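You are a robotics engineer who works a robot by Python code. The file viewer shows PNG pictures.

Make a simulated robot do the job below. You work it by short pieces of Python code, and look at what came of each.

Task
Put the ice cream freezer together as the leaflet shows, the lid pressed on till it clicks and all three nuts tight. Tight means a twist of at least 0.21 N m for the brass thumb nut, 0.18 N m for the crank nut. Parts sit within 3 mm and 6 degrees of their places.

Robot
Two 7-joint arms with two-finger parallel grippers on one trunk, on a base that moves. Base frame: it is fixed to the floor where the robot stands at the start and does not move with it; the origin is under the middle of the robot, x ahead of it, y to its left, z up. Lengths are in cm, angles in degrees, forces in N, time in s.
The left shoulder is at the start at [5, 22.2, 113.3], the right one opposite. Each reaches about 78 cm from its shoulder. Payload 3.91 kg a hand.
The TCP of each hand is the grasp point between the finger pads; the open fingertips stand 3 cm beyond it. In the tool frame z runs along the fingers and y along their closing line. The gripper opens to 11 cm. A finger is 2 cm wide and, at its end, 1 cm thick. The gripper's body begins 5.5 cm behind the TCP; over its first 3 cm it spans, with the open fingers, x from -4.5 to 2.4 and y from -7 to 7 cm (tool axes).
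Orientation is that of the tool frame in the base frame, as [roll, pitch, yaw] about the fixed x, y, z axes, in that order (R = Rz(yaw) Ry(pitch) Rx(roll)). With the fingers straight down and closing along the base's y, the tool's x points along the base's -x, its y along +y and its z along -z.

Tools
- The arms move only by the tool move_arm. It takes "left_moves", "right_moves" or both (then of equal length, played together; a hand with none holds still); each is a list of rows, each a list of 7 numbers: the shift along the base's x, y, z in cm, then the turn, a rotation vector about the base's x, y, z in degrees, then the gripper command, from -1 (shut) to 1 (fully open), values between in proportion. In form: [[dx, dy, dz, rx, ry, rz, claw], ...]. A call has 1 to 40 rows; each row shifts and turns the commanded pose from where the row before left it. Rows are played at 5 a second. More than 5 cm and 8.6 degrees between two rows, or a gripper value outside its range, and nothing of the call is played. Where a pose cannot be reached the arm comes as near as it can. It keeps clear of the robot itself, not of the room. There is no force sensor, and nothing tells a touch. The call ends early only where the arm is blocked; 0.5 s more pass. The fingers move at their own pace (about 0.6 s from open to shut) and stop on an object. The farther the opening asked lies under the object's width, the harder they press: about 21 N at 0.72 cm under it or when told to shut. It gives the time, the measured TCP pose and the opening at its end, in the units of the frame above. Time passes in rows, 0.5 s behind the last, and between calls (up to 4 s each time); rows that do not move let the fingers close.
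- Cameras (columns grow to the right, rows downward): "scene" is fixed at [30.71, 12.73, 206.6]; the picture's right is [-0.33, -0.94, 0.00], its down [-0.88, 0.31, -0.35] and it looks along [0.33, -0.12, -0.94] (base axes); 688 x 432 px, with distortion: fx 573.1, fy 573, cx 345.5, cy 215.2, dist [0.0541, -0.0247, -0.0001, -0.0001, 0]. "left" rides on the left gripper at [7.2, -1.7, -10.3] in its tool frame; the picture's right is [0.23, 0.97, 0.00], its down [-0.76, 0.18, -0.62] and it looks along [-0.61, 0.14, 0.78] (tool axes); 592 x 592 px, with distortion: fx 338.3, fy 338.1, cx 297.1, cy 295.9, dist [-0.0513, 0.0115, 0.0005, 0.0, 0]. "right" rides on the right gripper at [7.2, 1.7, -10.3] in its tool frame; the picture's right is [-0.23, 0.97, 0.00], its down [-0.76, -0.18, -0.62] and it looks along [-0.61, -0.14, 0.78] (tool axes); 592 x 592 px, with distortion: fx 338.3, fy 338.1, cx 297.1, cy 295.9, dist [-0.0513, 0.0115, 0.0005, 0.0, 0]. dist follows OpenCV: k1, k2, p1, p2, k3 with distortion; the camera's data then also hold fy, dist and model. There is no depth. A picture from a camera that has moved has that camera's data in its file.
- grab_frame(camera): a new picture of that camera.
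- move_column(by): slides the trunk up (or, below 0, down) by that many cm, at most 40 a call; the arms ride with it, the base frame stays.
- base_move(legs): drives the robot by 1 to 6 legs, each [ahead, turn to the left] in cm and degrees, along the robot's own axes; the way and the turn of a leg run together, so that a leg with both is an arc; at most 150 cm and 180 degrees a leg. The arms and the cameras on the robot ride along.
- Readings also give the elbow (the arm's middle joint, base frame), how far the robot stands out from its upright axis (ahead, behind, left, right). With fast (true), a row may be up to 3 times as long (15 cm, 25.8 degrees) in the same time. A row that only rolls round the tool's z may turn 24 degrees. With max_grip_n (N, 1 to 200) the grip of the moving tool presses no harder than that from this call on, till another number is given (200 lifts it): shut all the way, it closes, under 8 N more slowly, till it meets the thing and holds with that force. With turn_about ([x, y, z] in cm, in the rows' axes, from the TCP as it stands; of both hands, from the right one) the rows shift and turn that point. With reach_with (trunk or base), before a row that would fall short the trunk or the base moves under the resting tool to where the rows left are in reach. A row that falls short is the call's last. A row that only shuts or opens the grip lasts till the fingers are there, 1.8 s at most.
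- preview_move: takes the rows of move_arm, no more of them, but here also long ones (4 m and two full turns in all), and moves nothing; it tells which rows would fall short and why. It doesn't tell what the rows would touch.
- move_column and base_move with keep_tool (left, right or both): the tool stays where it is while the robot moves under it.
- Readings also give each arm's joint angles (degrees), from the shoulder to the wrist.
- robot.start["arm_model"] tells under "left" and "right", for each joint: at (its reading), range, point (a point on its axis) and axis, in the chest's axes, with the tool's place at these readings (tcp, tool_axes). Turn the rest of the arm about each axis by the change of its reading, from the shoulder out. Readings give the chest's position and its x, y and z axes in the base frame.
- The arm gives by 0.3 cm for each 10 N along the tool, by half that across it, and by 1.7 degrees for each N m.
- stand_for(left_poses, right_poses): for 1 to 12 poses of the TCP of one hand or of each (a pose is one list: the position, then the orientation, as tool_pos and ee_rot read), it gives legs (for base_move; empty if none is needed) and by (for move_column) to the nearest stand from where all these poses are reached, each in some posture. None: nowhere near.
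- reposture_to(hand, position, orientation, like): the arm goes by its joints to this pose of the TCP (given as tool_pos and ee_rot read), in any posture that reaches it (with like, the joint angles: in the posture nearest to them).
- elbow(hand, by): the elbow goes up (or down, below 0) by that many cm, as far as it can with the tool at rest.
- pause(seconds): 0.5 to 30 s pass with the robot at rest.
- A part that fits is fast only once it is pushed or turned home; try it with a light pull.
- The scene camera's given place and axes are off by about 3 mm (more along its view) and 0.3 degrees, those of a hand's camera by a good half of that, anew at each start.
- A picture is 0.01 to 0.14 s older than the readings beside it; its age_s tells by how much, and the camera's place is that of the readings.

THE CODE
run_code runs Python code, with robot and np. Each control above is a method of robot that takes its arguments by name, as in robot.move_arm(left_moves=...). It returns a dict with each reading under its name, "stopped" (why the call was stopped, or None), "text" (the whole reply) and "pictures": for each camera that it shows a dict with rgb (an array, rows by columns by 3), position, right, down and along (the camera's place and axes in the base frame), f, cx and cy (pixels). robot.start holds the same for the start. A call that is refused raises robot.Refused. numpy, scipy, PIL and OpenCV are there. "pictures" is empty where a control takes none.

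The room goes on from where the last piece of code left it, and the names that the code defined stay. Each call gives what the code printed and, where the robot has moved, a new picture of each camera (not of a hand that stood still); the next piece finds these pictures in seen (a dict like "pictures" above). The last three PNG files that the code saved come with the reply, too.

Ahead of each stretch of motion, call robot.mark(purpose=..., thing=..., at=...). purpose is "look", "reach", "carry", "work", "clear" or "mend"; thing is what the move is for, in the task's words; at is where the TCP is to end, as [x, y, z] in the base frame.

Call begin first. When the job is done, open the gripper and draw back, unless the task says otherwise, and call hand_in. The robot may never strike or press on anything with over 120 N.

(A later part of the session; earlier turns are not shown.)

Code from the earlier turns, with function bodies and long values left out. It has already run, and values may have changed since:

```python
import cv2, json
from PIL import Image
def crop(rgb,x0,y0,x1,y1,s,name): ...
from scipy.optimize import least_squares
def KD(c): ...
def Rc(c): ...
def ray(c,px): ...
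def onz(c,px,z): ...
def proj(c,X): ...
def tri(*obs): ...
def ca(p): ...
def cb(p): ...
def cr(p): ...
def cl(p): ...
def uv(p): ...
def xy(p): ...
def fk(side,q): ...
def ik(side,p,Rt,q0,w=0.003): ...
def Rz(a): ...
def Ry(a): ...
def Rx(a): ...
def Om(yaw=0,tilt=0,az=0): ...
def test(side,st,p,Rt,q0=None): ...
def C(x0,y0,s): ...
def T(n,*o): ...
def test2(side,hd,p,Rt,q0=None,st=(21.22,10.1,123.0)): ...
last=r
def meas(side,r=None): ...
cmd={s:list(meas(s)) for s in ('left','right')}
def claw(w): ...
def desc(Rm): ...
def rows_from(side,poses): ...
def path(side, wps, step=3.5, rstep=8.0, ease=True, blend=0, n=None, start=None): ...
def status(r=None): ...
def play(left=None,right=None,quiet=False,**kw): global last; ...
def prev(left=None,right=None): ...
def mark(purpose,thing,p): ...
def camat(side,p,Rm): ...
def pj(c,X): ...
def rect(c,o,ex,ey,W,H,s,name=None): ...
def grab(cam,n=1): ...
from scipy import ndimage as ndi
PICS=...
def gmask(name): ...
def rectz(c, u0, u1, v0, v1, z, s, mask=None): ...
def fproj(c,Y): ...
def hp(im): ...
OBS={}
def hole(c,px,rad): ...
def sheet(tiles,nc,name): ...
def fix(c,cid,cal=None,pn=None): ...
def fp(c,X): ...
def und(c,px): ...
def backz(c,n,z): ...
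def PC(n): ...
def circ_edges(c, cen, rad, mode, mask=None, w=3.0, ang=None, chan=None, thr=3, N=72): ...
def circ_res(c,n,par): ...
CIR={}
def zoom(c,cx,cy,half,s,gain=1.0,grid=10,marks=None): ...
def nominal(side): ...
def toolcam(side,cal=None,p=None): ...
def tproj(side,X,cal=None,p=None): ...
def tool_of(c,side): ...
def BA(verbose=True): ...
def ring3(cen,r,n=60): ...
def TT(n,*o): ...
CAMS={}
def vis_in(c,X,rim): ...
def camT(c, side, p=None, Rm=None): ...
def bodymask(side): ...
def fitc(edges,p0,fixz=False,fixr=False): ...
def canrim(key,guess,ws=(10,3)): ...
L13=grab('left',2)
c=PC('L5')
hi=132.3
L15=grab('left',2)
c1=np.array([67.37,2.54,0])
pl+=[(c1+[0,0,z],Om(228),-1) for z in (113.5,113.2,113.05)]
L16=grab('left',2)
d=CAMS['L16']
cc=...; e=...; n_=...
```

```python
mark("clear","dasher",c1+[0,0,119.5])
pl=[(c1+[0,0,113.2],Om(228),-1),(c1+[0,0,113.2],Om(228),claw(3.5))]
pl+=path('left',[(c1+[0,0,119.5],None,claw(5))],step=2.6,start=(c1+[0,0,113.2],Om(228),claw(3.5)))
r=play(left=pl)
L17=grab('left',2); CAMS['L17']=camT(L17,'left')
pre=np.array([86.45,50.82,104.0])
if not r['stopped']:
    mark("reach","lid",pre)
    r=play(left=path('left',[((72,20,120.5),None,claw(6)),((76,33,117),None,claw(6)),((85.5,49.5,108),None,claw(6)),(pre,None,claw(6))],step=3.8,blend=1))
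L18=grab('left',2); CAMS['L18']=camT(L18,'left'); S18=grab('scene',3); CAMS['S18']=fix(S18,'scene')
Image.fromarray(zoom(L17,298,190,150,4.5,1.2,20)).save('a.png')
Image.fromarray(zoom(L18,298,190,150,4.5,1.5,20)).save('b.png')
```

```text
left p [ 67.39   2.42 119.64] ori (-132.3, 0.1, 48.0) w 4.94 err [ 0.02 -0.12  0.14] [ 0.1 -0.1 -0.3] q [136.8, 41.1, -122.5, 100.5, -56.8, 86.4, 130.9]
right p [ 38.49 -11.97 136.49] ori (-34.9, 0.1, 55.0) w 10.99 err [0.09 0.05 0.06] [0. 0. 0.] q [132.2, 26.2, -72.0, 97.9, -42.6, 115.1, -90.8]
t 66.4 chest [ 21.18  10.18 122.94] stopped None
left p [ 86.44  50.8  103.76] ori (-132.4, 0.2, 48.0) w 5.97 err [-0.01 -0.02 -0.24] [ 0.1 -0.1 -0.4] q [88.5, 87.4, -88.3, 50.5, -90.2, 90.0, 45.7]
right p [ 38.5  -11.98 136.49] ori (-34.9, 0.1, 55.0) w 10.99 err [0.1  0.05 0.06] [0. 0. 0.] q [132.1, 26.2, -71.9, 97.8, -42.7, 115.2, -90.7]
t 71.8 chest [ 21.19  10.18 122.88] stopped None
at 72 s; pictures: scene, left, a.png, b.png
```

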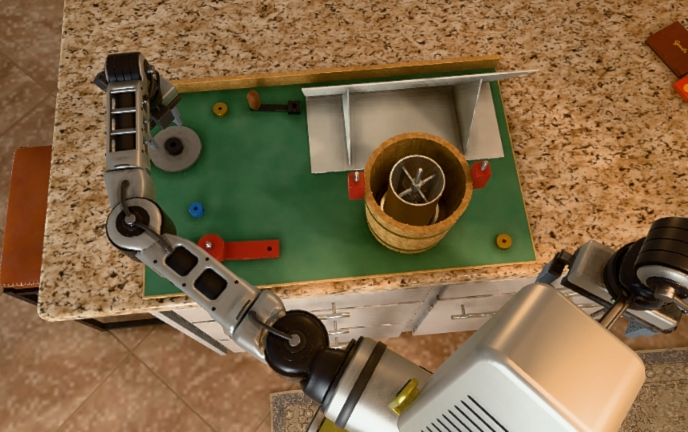

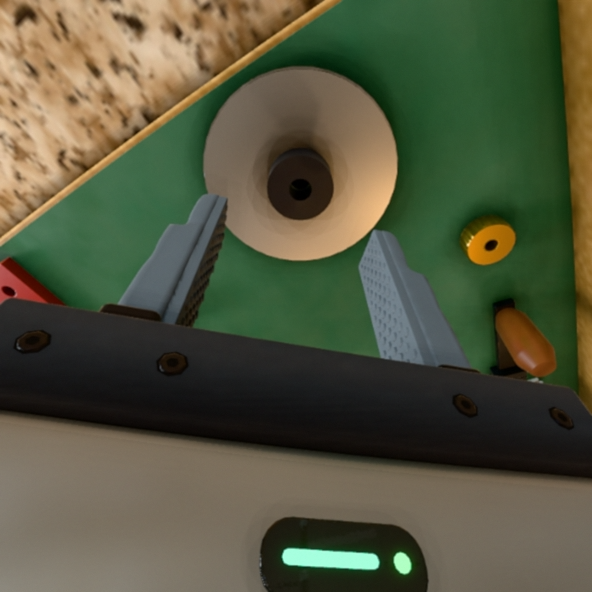

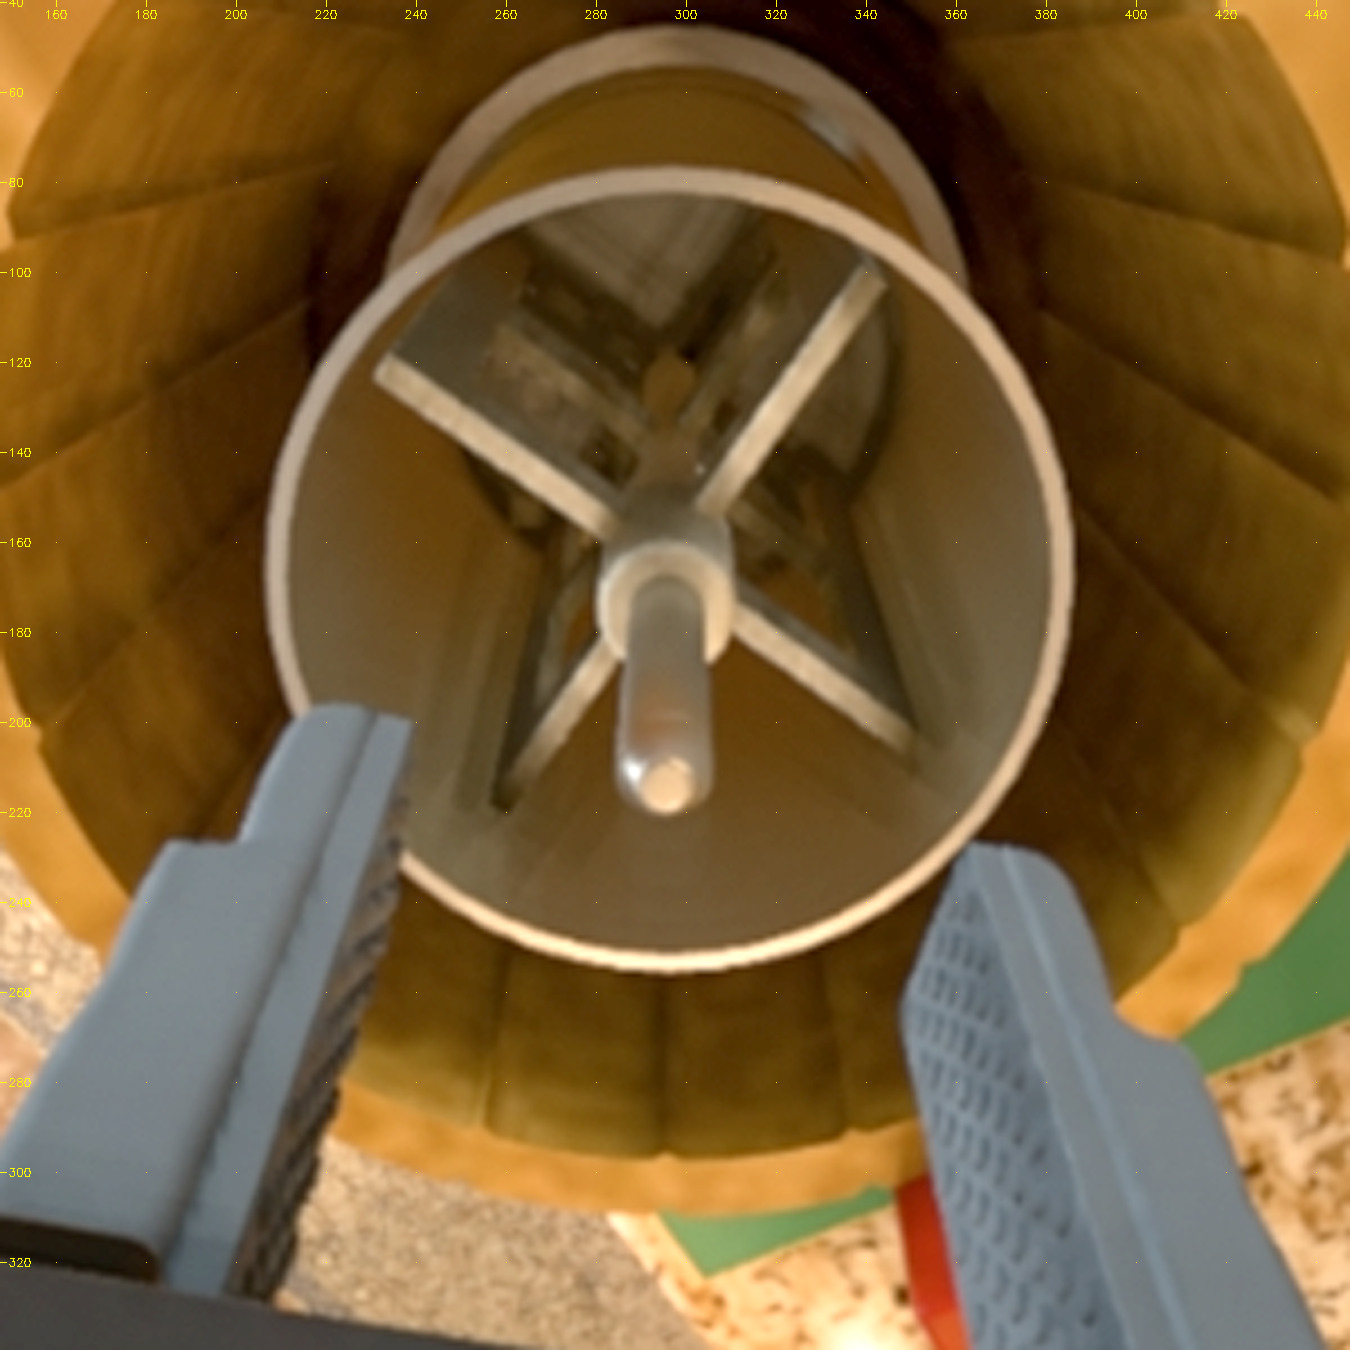

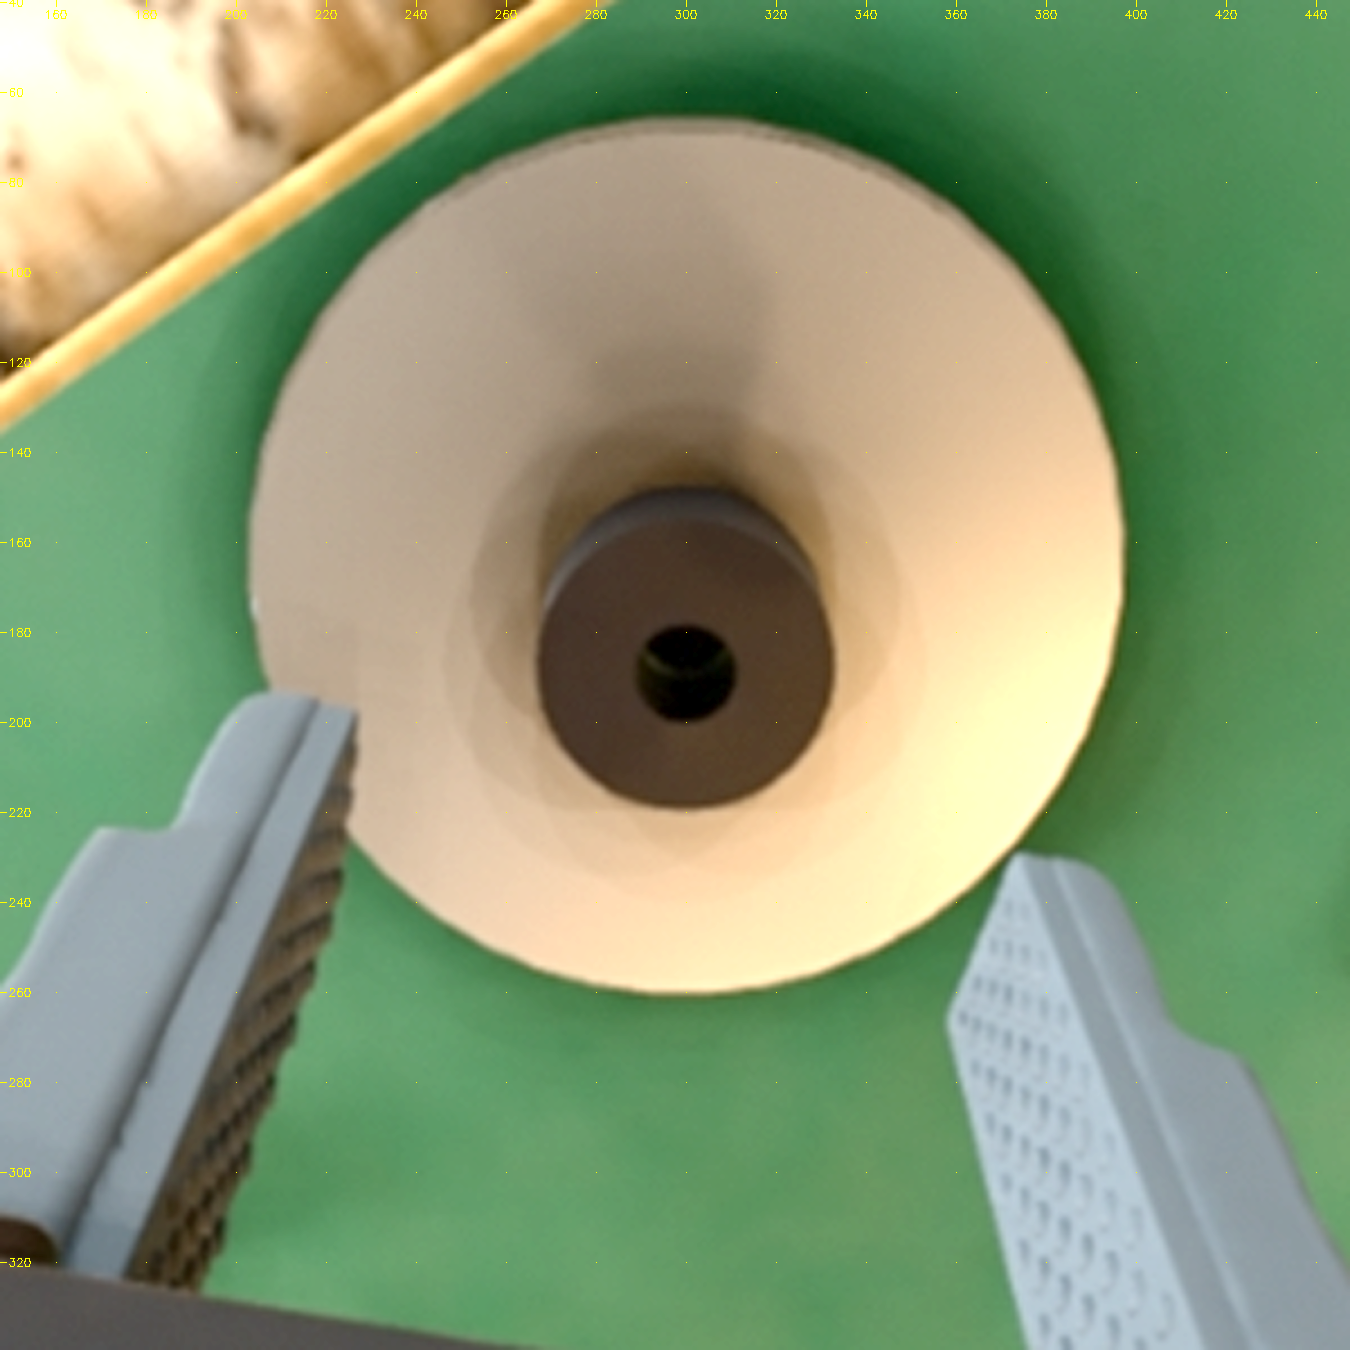

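```python
PICS['L18']=(L18,'left'); OBS['nut2']['L18']=hole(L18,(491,245),6.5); OBS['nut2']['S0']=hole(S18,(220,108.5),2.2); OBS['barL']['L18']=hole(L18,(8,291),5)
OBS['barL'].pop('L18')
def fitfree(c,cen,rad,mode,ws=(6,2.5),key='tmp',fixz=True,fixr=False,**kw):
    CAMS[key]=c; p=np.r_[cen,rad].astype(float)
    for w in ws:
        e_=circ_edges(c,p[:3],p[3],mode,w=w,**kw); p,e,n_=fitc({key:e_},p,fixz=fixz,fixr=fixr)
    return p,e,e_
cL=fix(L18,'left'); cS=CAMS['S18']
pd,e,Ed=fitfree(cL,[86.45,50.8,94.2],5.5,-1,chan=(1,-.5,0),ang=np.r_[np.linspace(90,150,20),np.linspace(190,390,60)]); print('disc',pd,e)
ph,e,Eh=fitfree(cL,[86.45,50.8,96.0],1.7,1,chan=(1,0,0),ang=np.linspace(150,330,40)); print('hub',ph,e)
po,e,Eo=fitfree(cL,[86.45,50.8,96.0],.58,1,chan=(1,0,0),ws=(4,2),thr=1.5); print('hole',po,e)
_,_,EdS=fitfree(PC('S0'),[86.45,50.8,94.2],5.5,-1,chan=(1,-.5,0),ws=(3,2),ang=np.linspace(-110,110,50))
_,_,EdL=fitfree(PC('L2'),[86.45,50.8,94.2],5.5,-1,chan=(1,-.5,0),ws=(3,2),ang=np.linspace(-80,110,50),mask=gmask('L2'))
_,_,Ed13=fitfree(PC('L13'),[86.45,50.8,94.2],5.5,-1,chan=(1,-.5,0),ws=(5,2))
CIR['lid']={'p':pd,'e':{'L18':Ed,'S0':EdS,'L2':EdL,'L13':Ed13}}
BA()
pd=CIR['lid']['p']
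for z in (95.6,95.8,96,96.2,96.4):
    print(z,fitfree(PC('L18'),[86.45,50.8,z],1.7,1,chan=(1,0,0),ang=np.linspace(150,330,40))[0],fitfree(PC('L18'),[86.45,50.8,z],.58,1,chan=(1,0,0),ws=(4,2),thr=1.5)[0])
d=CAMS['L17']
cc,e,_=fitfree(d,[67.4,2.5,110.3],4.76,1,fixz=False,fixr=True,chan=(.4,.3,.3),mask=bodymask('left')); print('can L17',cc,e)
dz=cc[2]-110.33
print('blades',backz(d,und(d,[(232,120.3),(342.5,100.3),(351,204),(259,217.5)]),107.9+dz).mean(0),'collar',backz(d,und(d,[(295.3,175)]),109.78+dz),'tip',backz(d,und(d,[(295.6,213.8)]),114.6+dz))
print('L13 tip for comparison',backz(CAMS['L13'],und(L13,[(297,220.5)]),112.85))
```

```text
disc [86.58 50.64 94.2   5.55] 0.09
hub [86.6  50.7  96.    1.78] 0.06
hole [86.6  50.69 96.    0.59] 0.06
S0 50 0.09; L0 1 0.01; L1 7 0.11; L2 11 0.14; L3 6 0.05; L4 3 0.07; L5 1 0.02; R0 5 0.04; R1 24 0.04; R2 15 0.06; R3 14 0.05; L13 5 0.11; L18 1 0.07; can S0 72 0.11; can L1 48 0.11; can L2 72 0.12; can L3 58 0.07; can L5 72 0.2; can R1 50 0.11; rimin S0 71 0.22; rimin R1 55 0.31; rimin R2 52 0.33; rimin L3 62 0.29; rimin L5 11 0.31; rimin L4 26 0.26; rimin L2 43 0.33; rimin R3 19 0.25; ring S0 48 0.07; ring R1 41 0.08; ring R2 42 0.06; ring L3 45 0.09; ring L4 34 0.12; ring L5 21 0.37; lid L18 80 0.09; lid S0 50 0.13; lid L2 23 0.14; lid L13 25 0.06; 
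scene [ 0.14 -0.12 -0.13  0.36  0.09  0.49] sd [0.06 0.04 0.05 0.09 0.12 0.13]
left [ 0.06  0.11 -0.02  0.03  0.02  1.08] sd [0.04 0.04 0.04 0.03 0.07 0.09]
right [ 0.21 -0.12  0.11 -0.11  0.06  0.19] sd [0.05 0.05 0.05 0.04 0.07 0.09]
counter z 91.74149533098625 finger [0.96 2.99] nom {'left': array([  7.24,  -1.7 , -10.44]), 'right': array([  7.21,   1.6 , -10.3 ])} cost 194.3959765265018 pn rms [0.04 0.05 0.02 0.02 0.05 0.04]
nut1 [ 59.1  -16.03  94.33]
barR [62.06 31.77 93.89]
barL [63.14 54.3  93.96]
blue [71.94 46.4  94.78]
nut2 [95.4  40.97 94.43]
mdL [ 83.77  42.15 106.21]
mtip [ 85.71  38.01 112.8 ]
can [ 71.26  22.15 108.95   4.89]
rimin [ 67.41   2.43 109.97   8.73]
ring [67.38  2.42 95.73  6.04]
lid [86.55 50.75 94.34  5.5 ]
95.6 [86.48 50.63 95.6   1.81] [86.48 50.62 95.6   0.61]
95.8 [86.52 50.7  95.8   1.79] [86.52 50.69 95.8   0.6 ]
96 [86.56 50.77 96.    1.77] [86.56 50.76 96.    0.59]
96.2 [86.59 50.83 96.2   1.75] [86.59 50.82 96.2   0.59]
96.4 [86.63 50.9  96.4   1.73] [86.63 50.89 96.4   0.58]
can L17 [ 67.37   2.66 110.17   4.76] 0.07
blades [ 67.38   2.71 107.74] collar [[ 67.34   2.72 109.62]] tip [[ 67.28   2.54 114.44]]
L13 tip for comparison [[ 85.7   38.1  112.85]]
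at 72 s; pictures: none, as the robot has not moved
```

```python
CAMS['L18']=camT(L18,'left')
pdc,e,_=fitfree(CAMS['L18'],[86.5,50.75,94.4],5.5,-1,fixz=False,fixr=True,chan=(1,-.5,0),ang=np.r_[np.linspace(90,150,20),np.linspace(190,390,60)]); print('disc in cmd coords',pdc,e)
g=np.array([pdc[0],pdc[1],pdc[2]+3.1])
mark("reach","lid",g)
pl=path('left',[(g+[0,0,3],None,claw(5.6)),(g,None,claw(5.2))],step=1.8)
pl+=[(g,Om(228),-1),(g,Om(228),-1)]
r=play(left=pl)
if 3.1<last['left_grip_width']<3.8:
    mark("carry","lid",(67.4,2.53,113.8))
    r=play(left=[(g+[0,0,z],Om(228),-1) for z in (.3,.9,1.8,2.8,3.6,4)])
L19=grab('left',2); CAMS['L19']=camT(L19,'left'); d=CAMS['L19']
def lidfit(d):
    p=cmd['left'][0]
    pd,e,Ed=fitfree(d,p+[0,0,-3.1],5.5,0,ws=(8,2.5),fixz=False,fixr=True,chan=(1,0,0),ang=np.linspace(-55,175,80)); print('disc rel TCP',pd[:3]-p,e,len(Ed))
    po,e,Eo=fitfree(d,np.r_[pd[:2],pd[2]+1.62],.595,1,chan=(1,0,0),ws=(4,2),thr=1.5); print('hole rel TCP',po[:3]-p,po[3],e)
    return pd,po
pd,po=lidfit(d)
Image.fromarray(zoom(L19,298,210,160,4,1.3,20,fp(d,np.r_[ring3(pd,5.5),ring3(po,.595,16)]))).save('a.png')
```

```text
disc in cmd coords [86.58 50.77 94.4   5.5 ] 0.1
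left p [86.57 50.6  97.59] ori (-132.4, 0.4, 34.0) w 3.53 err [-0.01 -0.16  0.09] [ 0.2 -0.3 -0.4] q [78.7, 85.9, -93.2, 49.3, -81.2, 78.3, 45.2]
right p [ 38.23 -11.96 136.4 ] ori (-34.9, 0.1, 55.0) w 10.99 err [-0.17  0.07 -0.03] [0. 0. 0.] q [132.1, 26.2, -71.9, 97.8, -42.7, 115.2, -90.7]
t 74.1 chest [ 21.17  10.16 122.88] stopped None
left p [ 86.62  50.61 101.59] ori (-132.3, 0.3, 29.0) w 3.53 err [ 0.04 -0.15  0.09] [ 0.2 -0.3 -0.3] q [83.5, 87.3, -88.6, 50.8, -87.1, 85.6, 46.0]
right p [ 38.26 -11.92 136.41] ori (-34.9, 0.1, 55.0) w 10.99 err [-0.14  0.11 -0.02] [0. 0. 0.] q [132.1, 26.2, -71.9, 97.8, -42.7, 115.2, -90.7]
t 75.6 chest [ 21.19  10.19 122.88] stopped None
disc rel TCP [ 0.15  0.16 -3.35] 0.15 70
hole rel TCP [ 0.11  0.11 -1.73] 0.5666706888625395 0.28
at 76 s; pictures: scene, left, a.png
```

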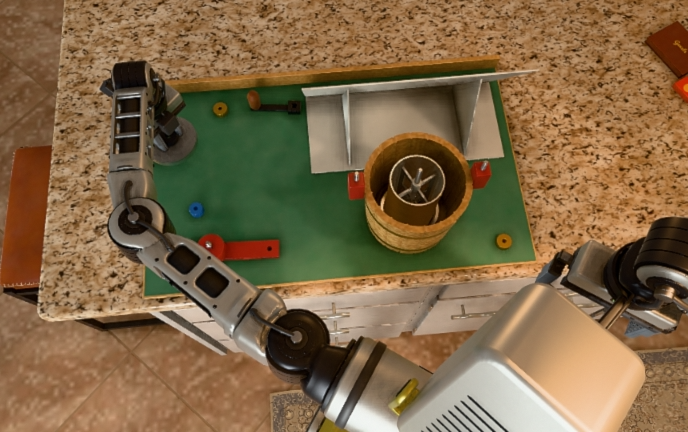

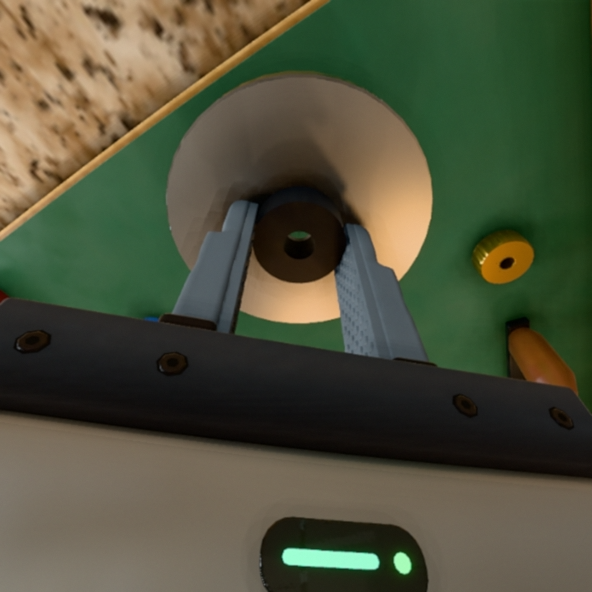

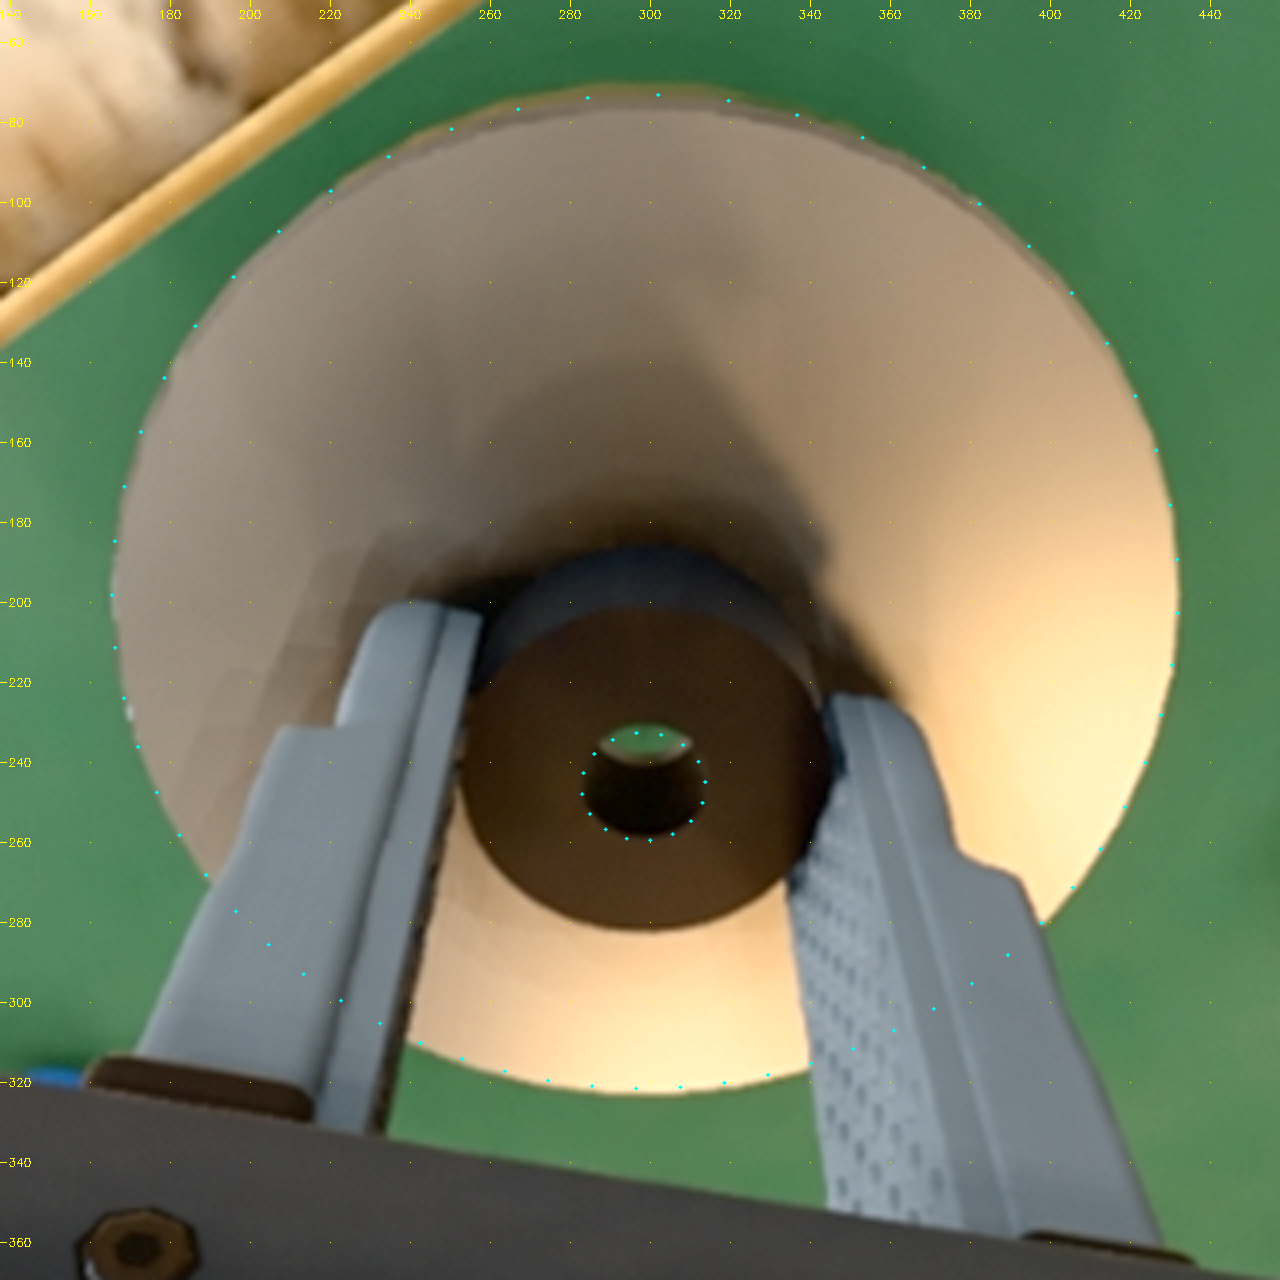

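```python
def lidfit(d):
    p=cmd['left'][0]
    pd,e,Ed=fitfree(d,p+[0,0,-3.2],5.5,0,ws=(6,2.5),fixz=False,fixr=True,chan=(1,0,0),ang=np.r_[np.linspace(-22,15,20),np.linspace(108,160,25),np.linspace(218,258,20)]); print('disc rel TCP',pd[:3]-p,e,len(Ed))
    ph,e,Eh=fitfree(d,np.r_[pd[:2],pd[2]+1.62],1.77,1,chan=(1,0,0),ws=(4,2),thr=3,ang=np.linspace(170,290,30),fixr=True); print('hub rel TCP',ph[:3]-p,e)
    return pd,ph
pd,ph=lidfit(d)
off=pd[:3]-cmd['left'][0]
c2=np.array([67.40,2.55,0])-np.r_[off[:2],0]
zl=114.45+0.8+1.45-off[2]
print(c2,zl)
pl=path('left',[((84,47,108),None,-1),((74.5,31,121),None,-1),((72,22,122.3),None,-1),(c2+[.5,2,122.3],None,-1),(c2+[0,0,121.3],None,-1),(c2+[0,0,zl],None,-1)],step=2.8,blend=.7)
r=play(left=pl)
L20=grab('left',2); CAMS['L20']=camT(L20,'left'); d=CAMS['L20']
pd,ph=lidfit(d)
```

```text
disc rel TCP [ 0.14  0.12 -3.31] 0.25 65
hub rel TCP [ 0.15  0.17 -1.69] 0.06
[67.26  2.43  0.  ] 120.0088678454172
left p [ 67.16   2.48 120.08] ori (-132.3, 0.3, 29.0) w 3.53 err [-0.1   0.04  0.07] [ 0.2 -0.3 -0.3] q [-40.5, 140.2, 54.6, 100.8, -54.8, 84.9, 130.2]
right p [ 38.26 -11.92 136.4 ] ori (-34.9, 0.1, 55.0) w 10.99 err [-0.14  0.11 -0.03] [0. 0. 0.] q [132.2, 26.3, -72.1, 97.9, -42.6, 115.0, -90.8]
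t 81.5 chest [ 21.19  10.19 122.93] stopped None
disc rel TCP [ 0.14  0.12 -3.31] 0.29 63
hub rel TCP [ 0.16  0.17 -1.69] 0.07
at 82 s; pictures: scene, left
```

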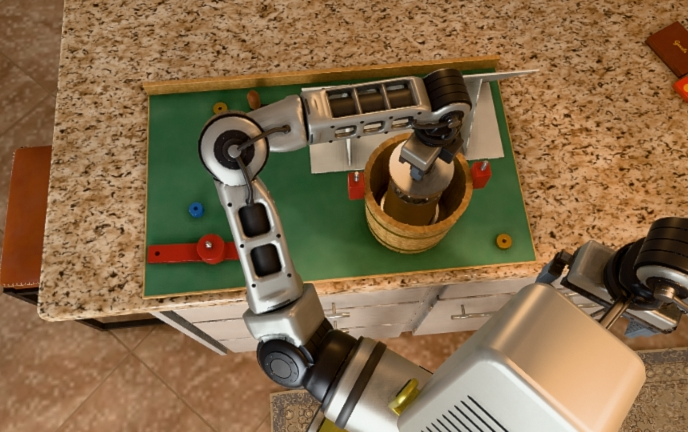

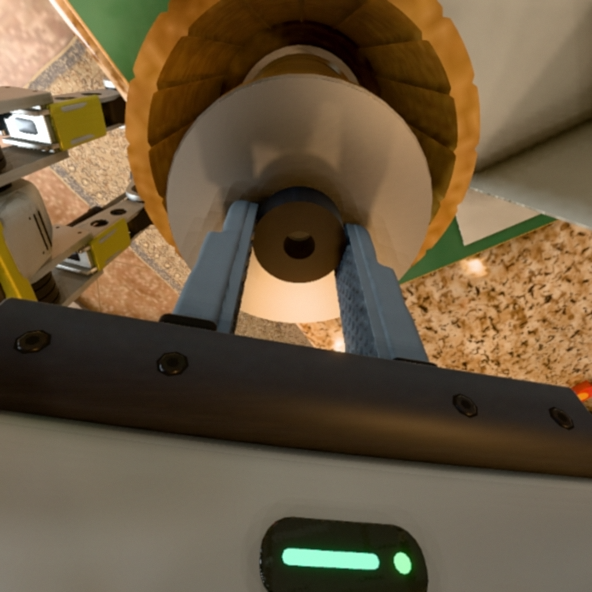

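```python
def regist(ca_,cb_,cen,z,r0,r1,extra=None,s=20,mk=None):
    # shift (du,dv) and scale of the annulus pattern in picture b against picture a, both rectified on plane z
    R_=r1+.8; box=(cen[0]-R_,cen[0]+R_,cen[1]-R_,cen[1]+R_)
    A,ma=rectz(ca_,*box,z,s,mk[0]); B,mb=rectz(cb_,*box,z,s,mk[1])
    n=A.shape[0]; yy,xx=np.mgrid[:A.shape[0],:A.shape[1]]; uu=box[1]-yy/s-cen[0]; vv=box[3]-xx/s-cen[1]; rr=np.hypot(uu,vv)
    m=(rr>r0)&(rr<r1)&(cv2.erode(ma&mb,np.ones((13,13),np.uint8))>0)
    fa,fb=[ (lambda g:cv2.GaussianBlur(g,(0,0),1.2)-cv2.GaussianBlur(g,(0,0),5))(np.log(I[...,0].astype(np.float32)+15)) for I in (A,B)]
    def f(p):
        y=yy[m]-(p[0]+p[2]*uu[m]-p[3]*vv[m])*s; x=xx[m]-(p[1]+p[2]*vv[m]+p[3]*uu[m])*s
        b=ndi.map_coordinates(fb,[y,x],order=1); a=fa[m]; return (b/b.std()-a/a.std())
    r=least_squares(f,np.zeros(4),diff_step=None,x_scale=[.05,.05,.005,.005],loss='soft_l1',jac='3-point')
    return r.x,1-np.mean(r.fun**2)/2,A,B*m[...,None]
mk20=bodymask('left'); cv2.circle(mk20,(299,198),137,0,-1); cv2.fillPoly(mk20,[np.array([(160,330),(200,225),(400,260),(440,370)])],0)
mk17=bodymask('left'); cv2.fillPoly(mk17,[np.array([(120,320),(180,220),(215,192),(245,195),(225,330)]),np.array([(345,260),(360,222),(390,226),(420,270),(455,370),(360,360)])],0)
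p,q_,A,B=regist(CAMS['L17'],CAMS['L20'],(67.4,2.5),109.9,8.3,10.3,mk=(mk17,mk20)); print(p*[1,1,100,57.3],q_)
sheet([A,B],2,'a.png')
for k in ('L17','L20'):
    print(k,fitfree(CAMS[k],[67.38,2.5,95.65],6.01,-1,ws=(4,2),fixr=True,chan=(.2,.2,.6),ang=np.linspace(15,107,40))[:2])
print('lid centre',pd[:2],ph[:2],' can in L17 coords (67.37,2.66), shaft (67.37,2.70)')
```

```text
[ 0.12 -0.2   0.7   0.09] 0.81950223
L17 (array([67.4 ,  2.54, 95.65,  6.01]), 0.04)
L20 (array([67.51,  2.36, 95.65,  6.01]), 0.04)
lid centre [67.4   2.55] [67.42  2.6 ]  can in L17 coords (67.37,2.66), shaft (67.37,2.70)
at 82 s; pictures: a.png
```

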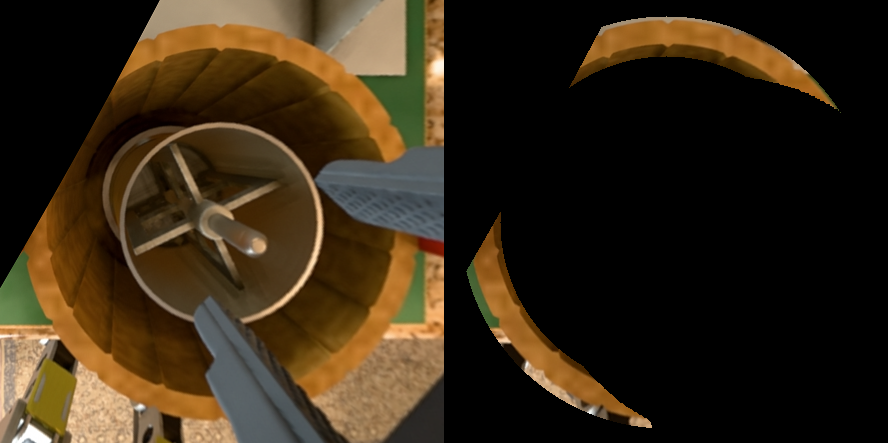

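```python
c2=c2+[.08,-.09,0]
pl=[(c2+[0,0,z],Om(228),-1) for z in (119.6,118.9,118.2,117.6,117.0,116.3,115.7,115.4)]
r=play(left=pl)
L21=grab('left',2); CAMS['L21']=camT(L21,'left'); d=CAMS['L21']
pd,ph=lidfit(d)
p,q_,A,B=regist(CAMS['L17'],d,(67.4,2.5),109.9,8.3,10.3,mk=(mk17,mk20)); print(p*[1,1,100,57.3],q_)
print(fitfree(d,[67.38,2.5,95.65],6.01,-1,ws=(4,2),fixr=True,chan=(.2,.2,.6),ang=np.linspace(15,107,40))[:2],'lid',pd[:2],ph[:2])
Image.fromarray(zoom(L21,298,200,170,4,1.3,20)).save('a.png')
```

```text
left p [ 67.14   2.31 115.5 ] ori (-132.3, 0.4, 48.0) w 3.53 err [-0.2  -0.04  0.1 ] [ 0.3 -0.3 -0.3] q [-43.4, 139.9, 51.2, 104.7, -58.1, 78.3, 131.7]
right p [ 38.26 -11.94 136.4 ] ori (-34.9, 0.1, 55.0) w 10.99 err [-0.14  0.09 -0.03] [0. 0. 0.] q [132.2, 26.3, -72.1, 97.9, -42.6, 115.0, -90.8]
t 83.5 chest [ 21.19  10.18 122.93] stopped None
disc rel TCP [ 0.14  0.12 -3.31] 0.26 65
hub rel TCP [ 0.16  0.18 -1.69] 0.07
[ 0.17 -0.12 -0.36  0.08] 0.62956595
(array([67.51,  2.36, 95.65,  6.01]), 0.07) lid [67.49  2.46] [67.5   2.52]
at 83 s; pictures: scene, left, a.png
```

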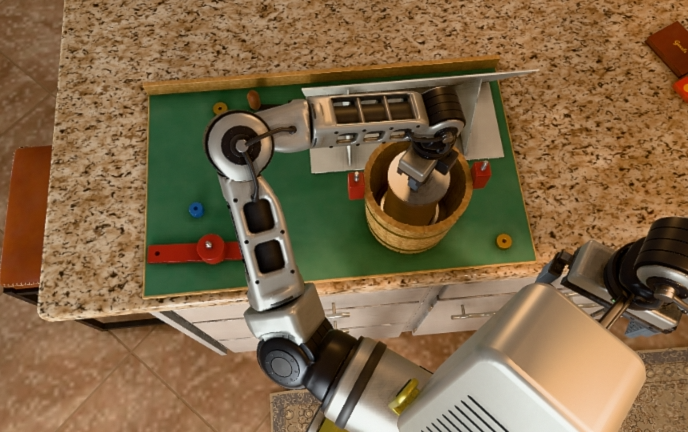

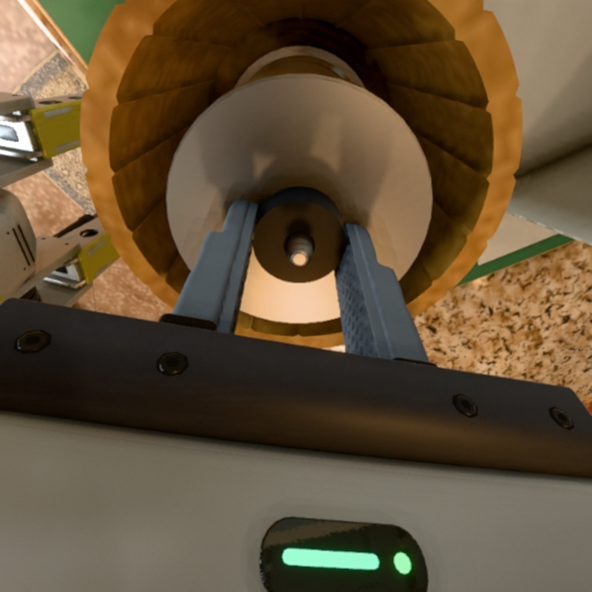

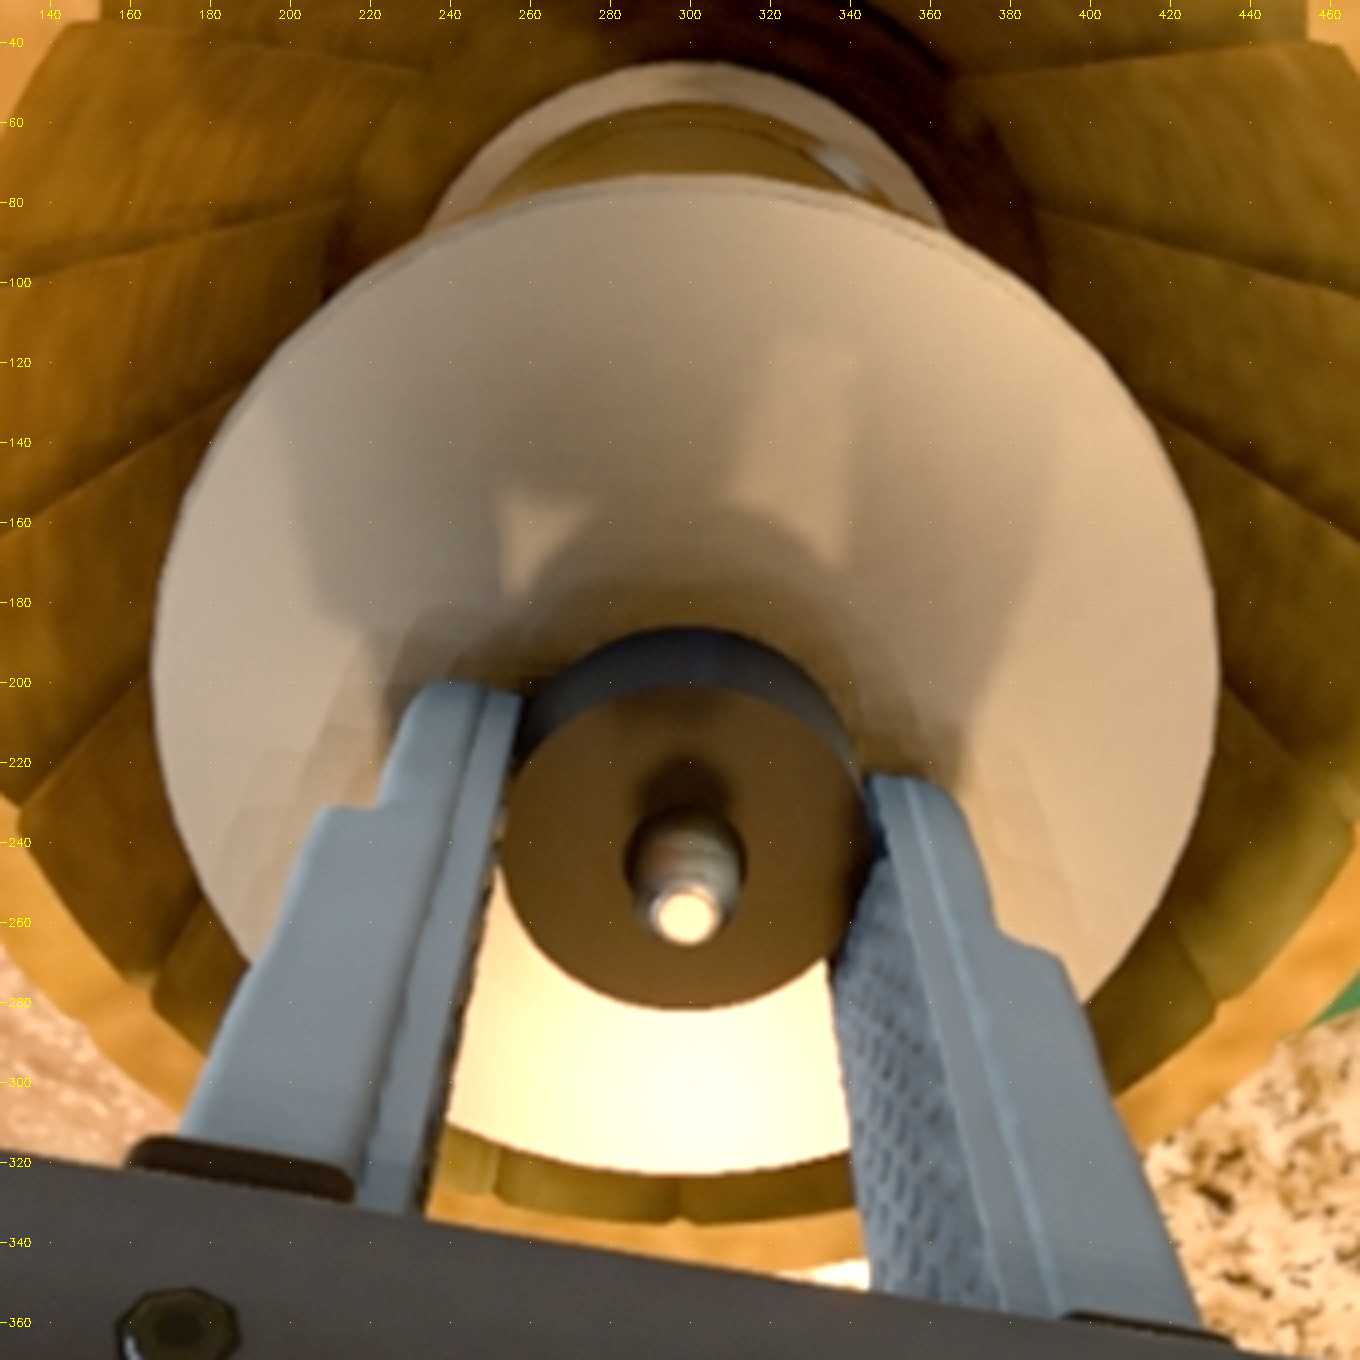

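```python
mark("work","lid",c2+[0,0,113.5])
def lidz(tag):
    c=grab('left',1); d=camT(c,'left'); p=cmd['left'][0]
    pd,e,Ed=fitfree(d,p+[.14,.12,-3.2],5.5,0,ws=(6,2.5),fixz=False,fixr=True,chan=(1,0,0),ang=np.r_[np.linspace(-22,15,20),np.linspace(108,160,25),np.linspace(218,258,20)])
    m=meas('left')[0]
    print(tag,'cmd z',round(p[2],2),'TCP',m,'cam TCP z',tool_of(c,'left')[0][2].round(2),'disc rel',pd[:3]-p,'disc z',round(m[2]+pd[2]-p[2],2),'force~',round((m[2]-p[2]-.08)/.03))
    return c
r=play(left=[(c2+[0,0,z],Om(228),-1) for z in (115.0,114.6,114.2,113.9,113.6)],quiet=True)
L22=lidz('a')
```

```text
a cmd z 113.6 TCP [ 67.25   2.16 114.24] cam TCP z 114.24 disc rel [ 0.14  0.12 -3.3 ] disc z 110.94 force~ 19
at 85 s; pictures: scene, left
```

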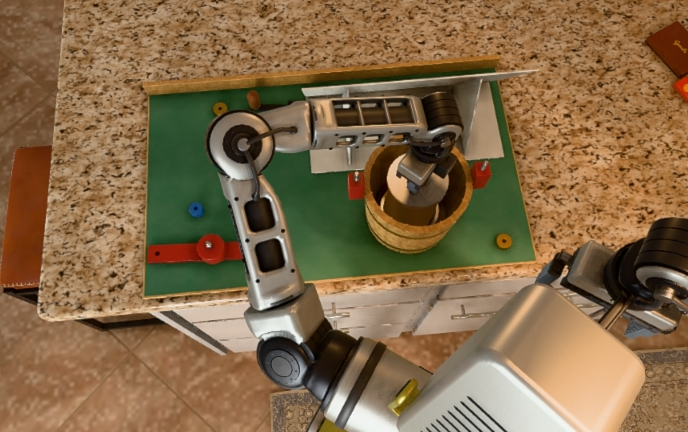

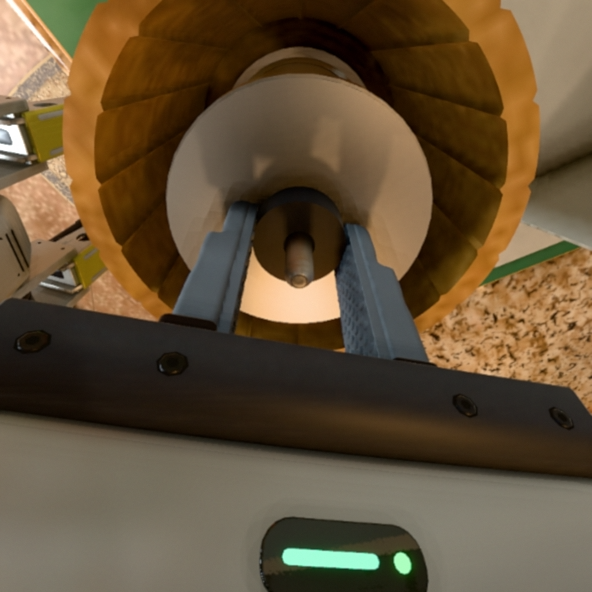

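```python
r=play(left=[(c2+[0,0,z],Om(228),-1) for z in (113.3,113.0,112.8)],quiet=True)
L23=lidz('b')
sheet([zoom(L21,298,260,45,5,1.3,10),zoom(L22,298,260,45,5,1.3,10),zoom(L23,298,260,45,5,1.3,10)],3,'a.png')
```

```text
b cmd z 112.8 TCP [ 67.26   2.32 114.09] cam TCP z 114.09 disc rel [ 0.14  0.12 -3.3 ] disc z 110.79 force~ 40
at 85 s; pictures: scene, a.png
```

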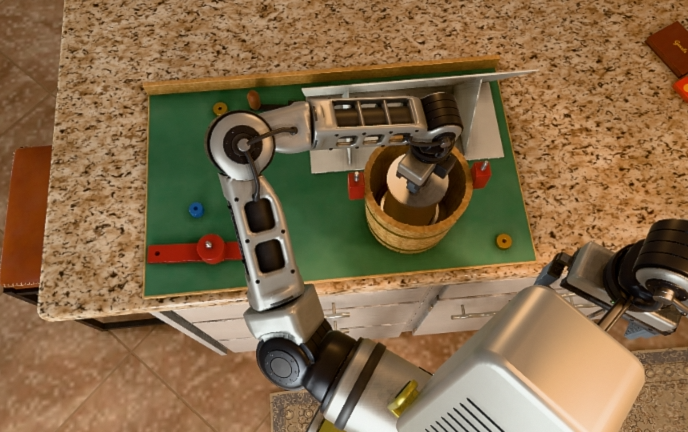

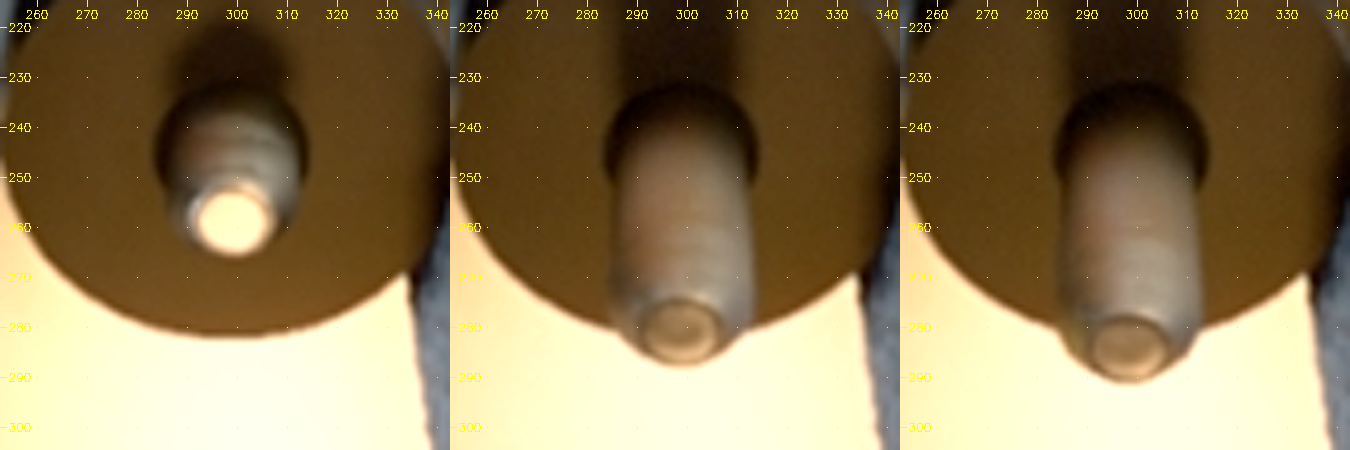

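```python
r=play(left=[(c2+[0,0,z],Om(228),-1) for z in (112.5,112.3)],quiet=True)
L24=lidz('c')
sheet([zoom(L22,298,260,45,5,1.3,10),zoom(L23,298,260,45,5,1.3,10),zoom(L24,298,260,45,5,1.3,10)],3,'a.png')
```

```text
c cmd z 112.3 TCP [ 67.25   2.32 114.08] cam TCP z 114.09 disc rel [ 0.14  0.12 -3.3 ] disc z 110.78 force~ 57
at 86 s; pictures: scene, a.png
```

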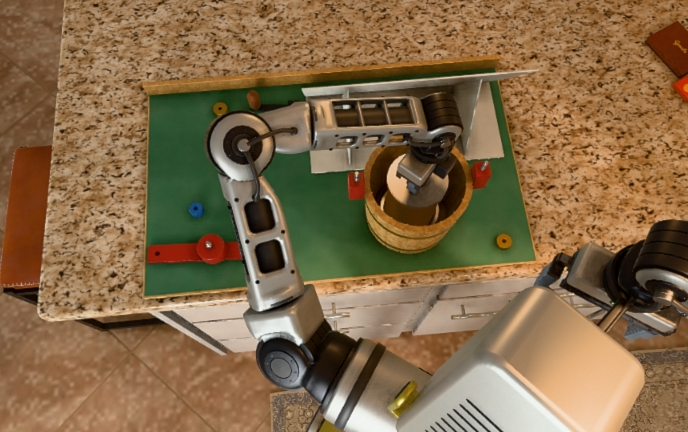

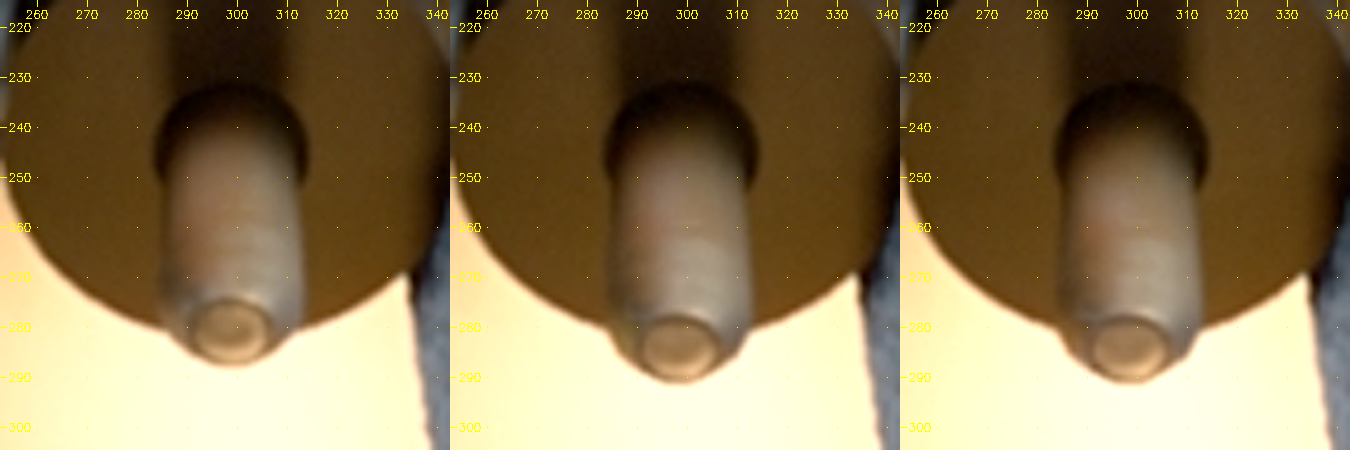

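```python
mark("work","lid",c2+[0,0,114.6])
r=play(left=[(c2+[0,0,z],Om(228),-1) for z in (113.2,114.0,114.4,114.65)],quiet=True)
L25=lidz('pull')
sheet([zoom(L24,298,260,45,5,1.3,10),zoom(L25,298,260,45,5,1.3,10),zoom(L24,298,70,45,5,1.8,10),zoom(L25,298,70,45,5,1.8,10)],2,'a.png')
```

```text
pull cmd z 114.65 TCP [ 67.34   2.32 114.53] cam TCP z 114.57 disc rel [ 0.15  0.12 -3.3 ] disc z 111.23 force~ -7
at 87 s; pictures: scene, left, a.png
```

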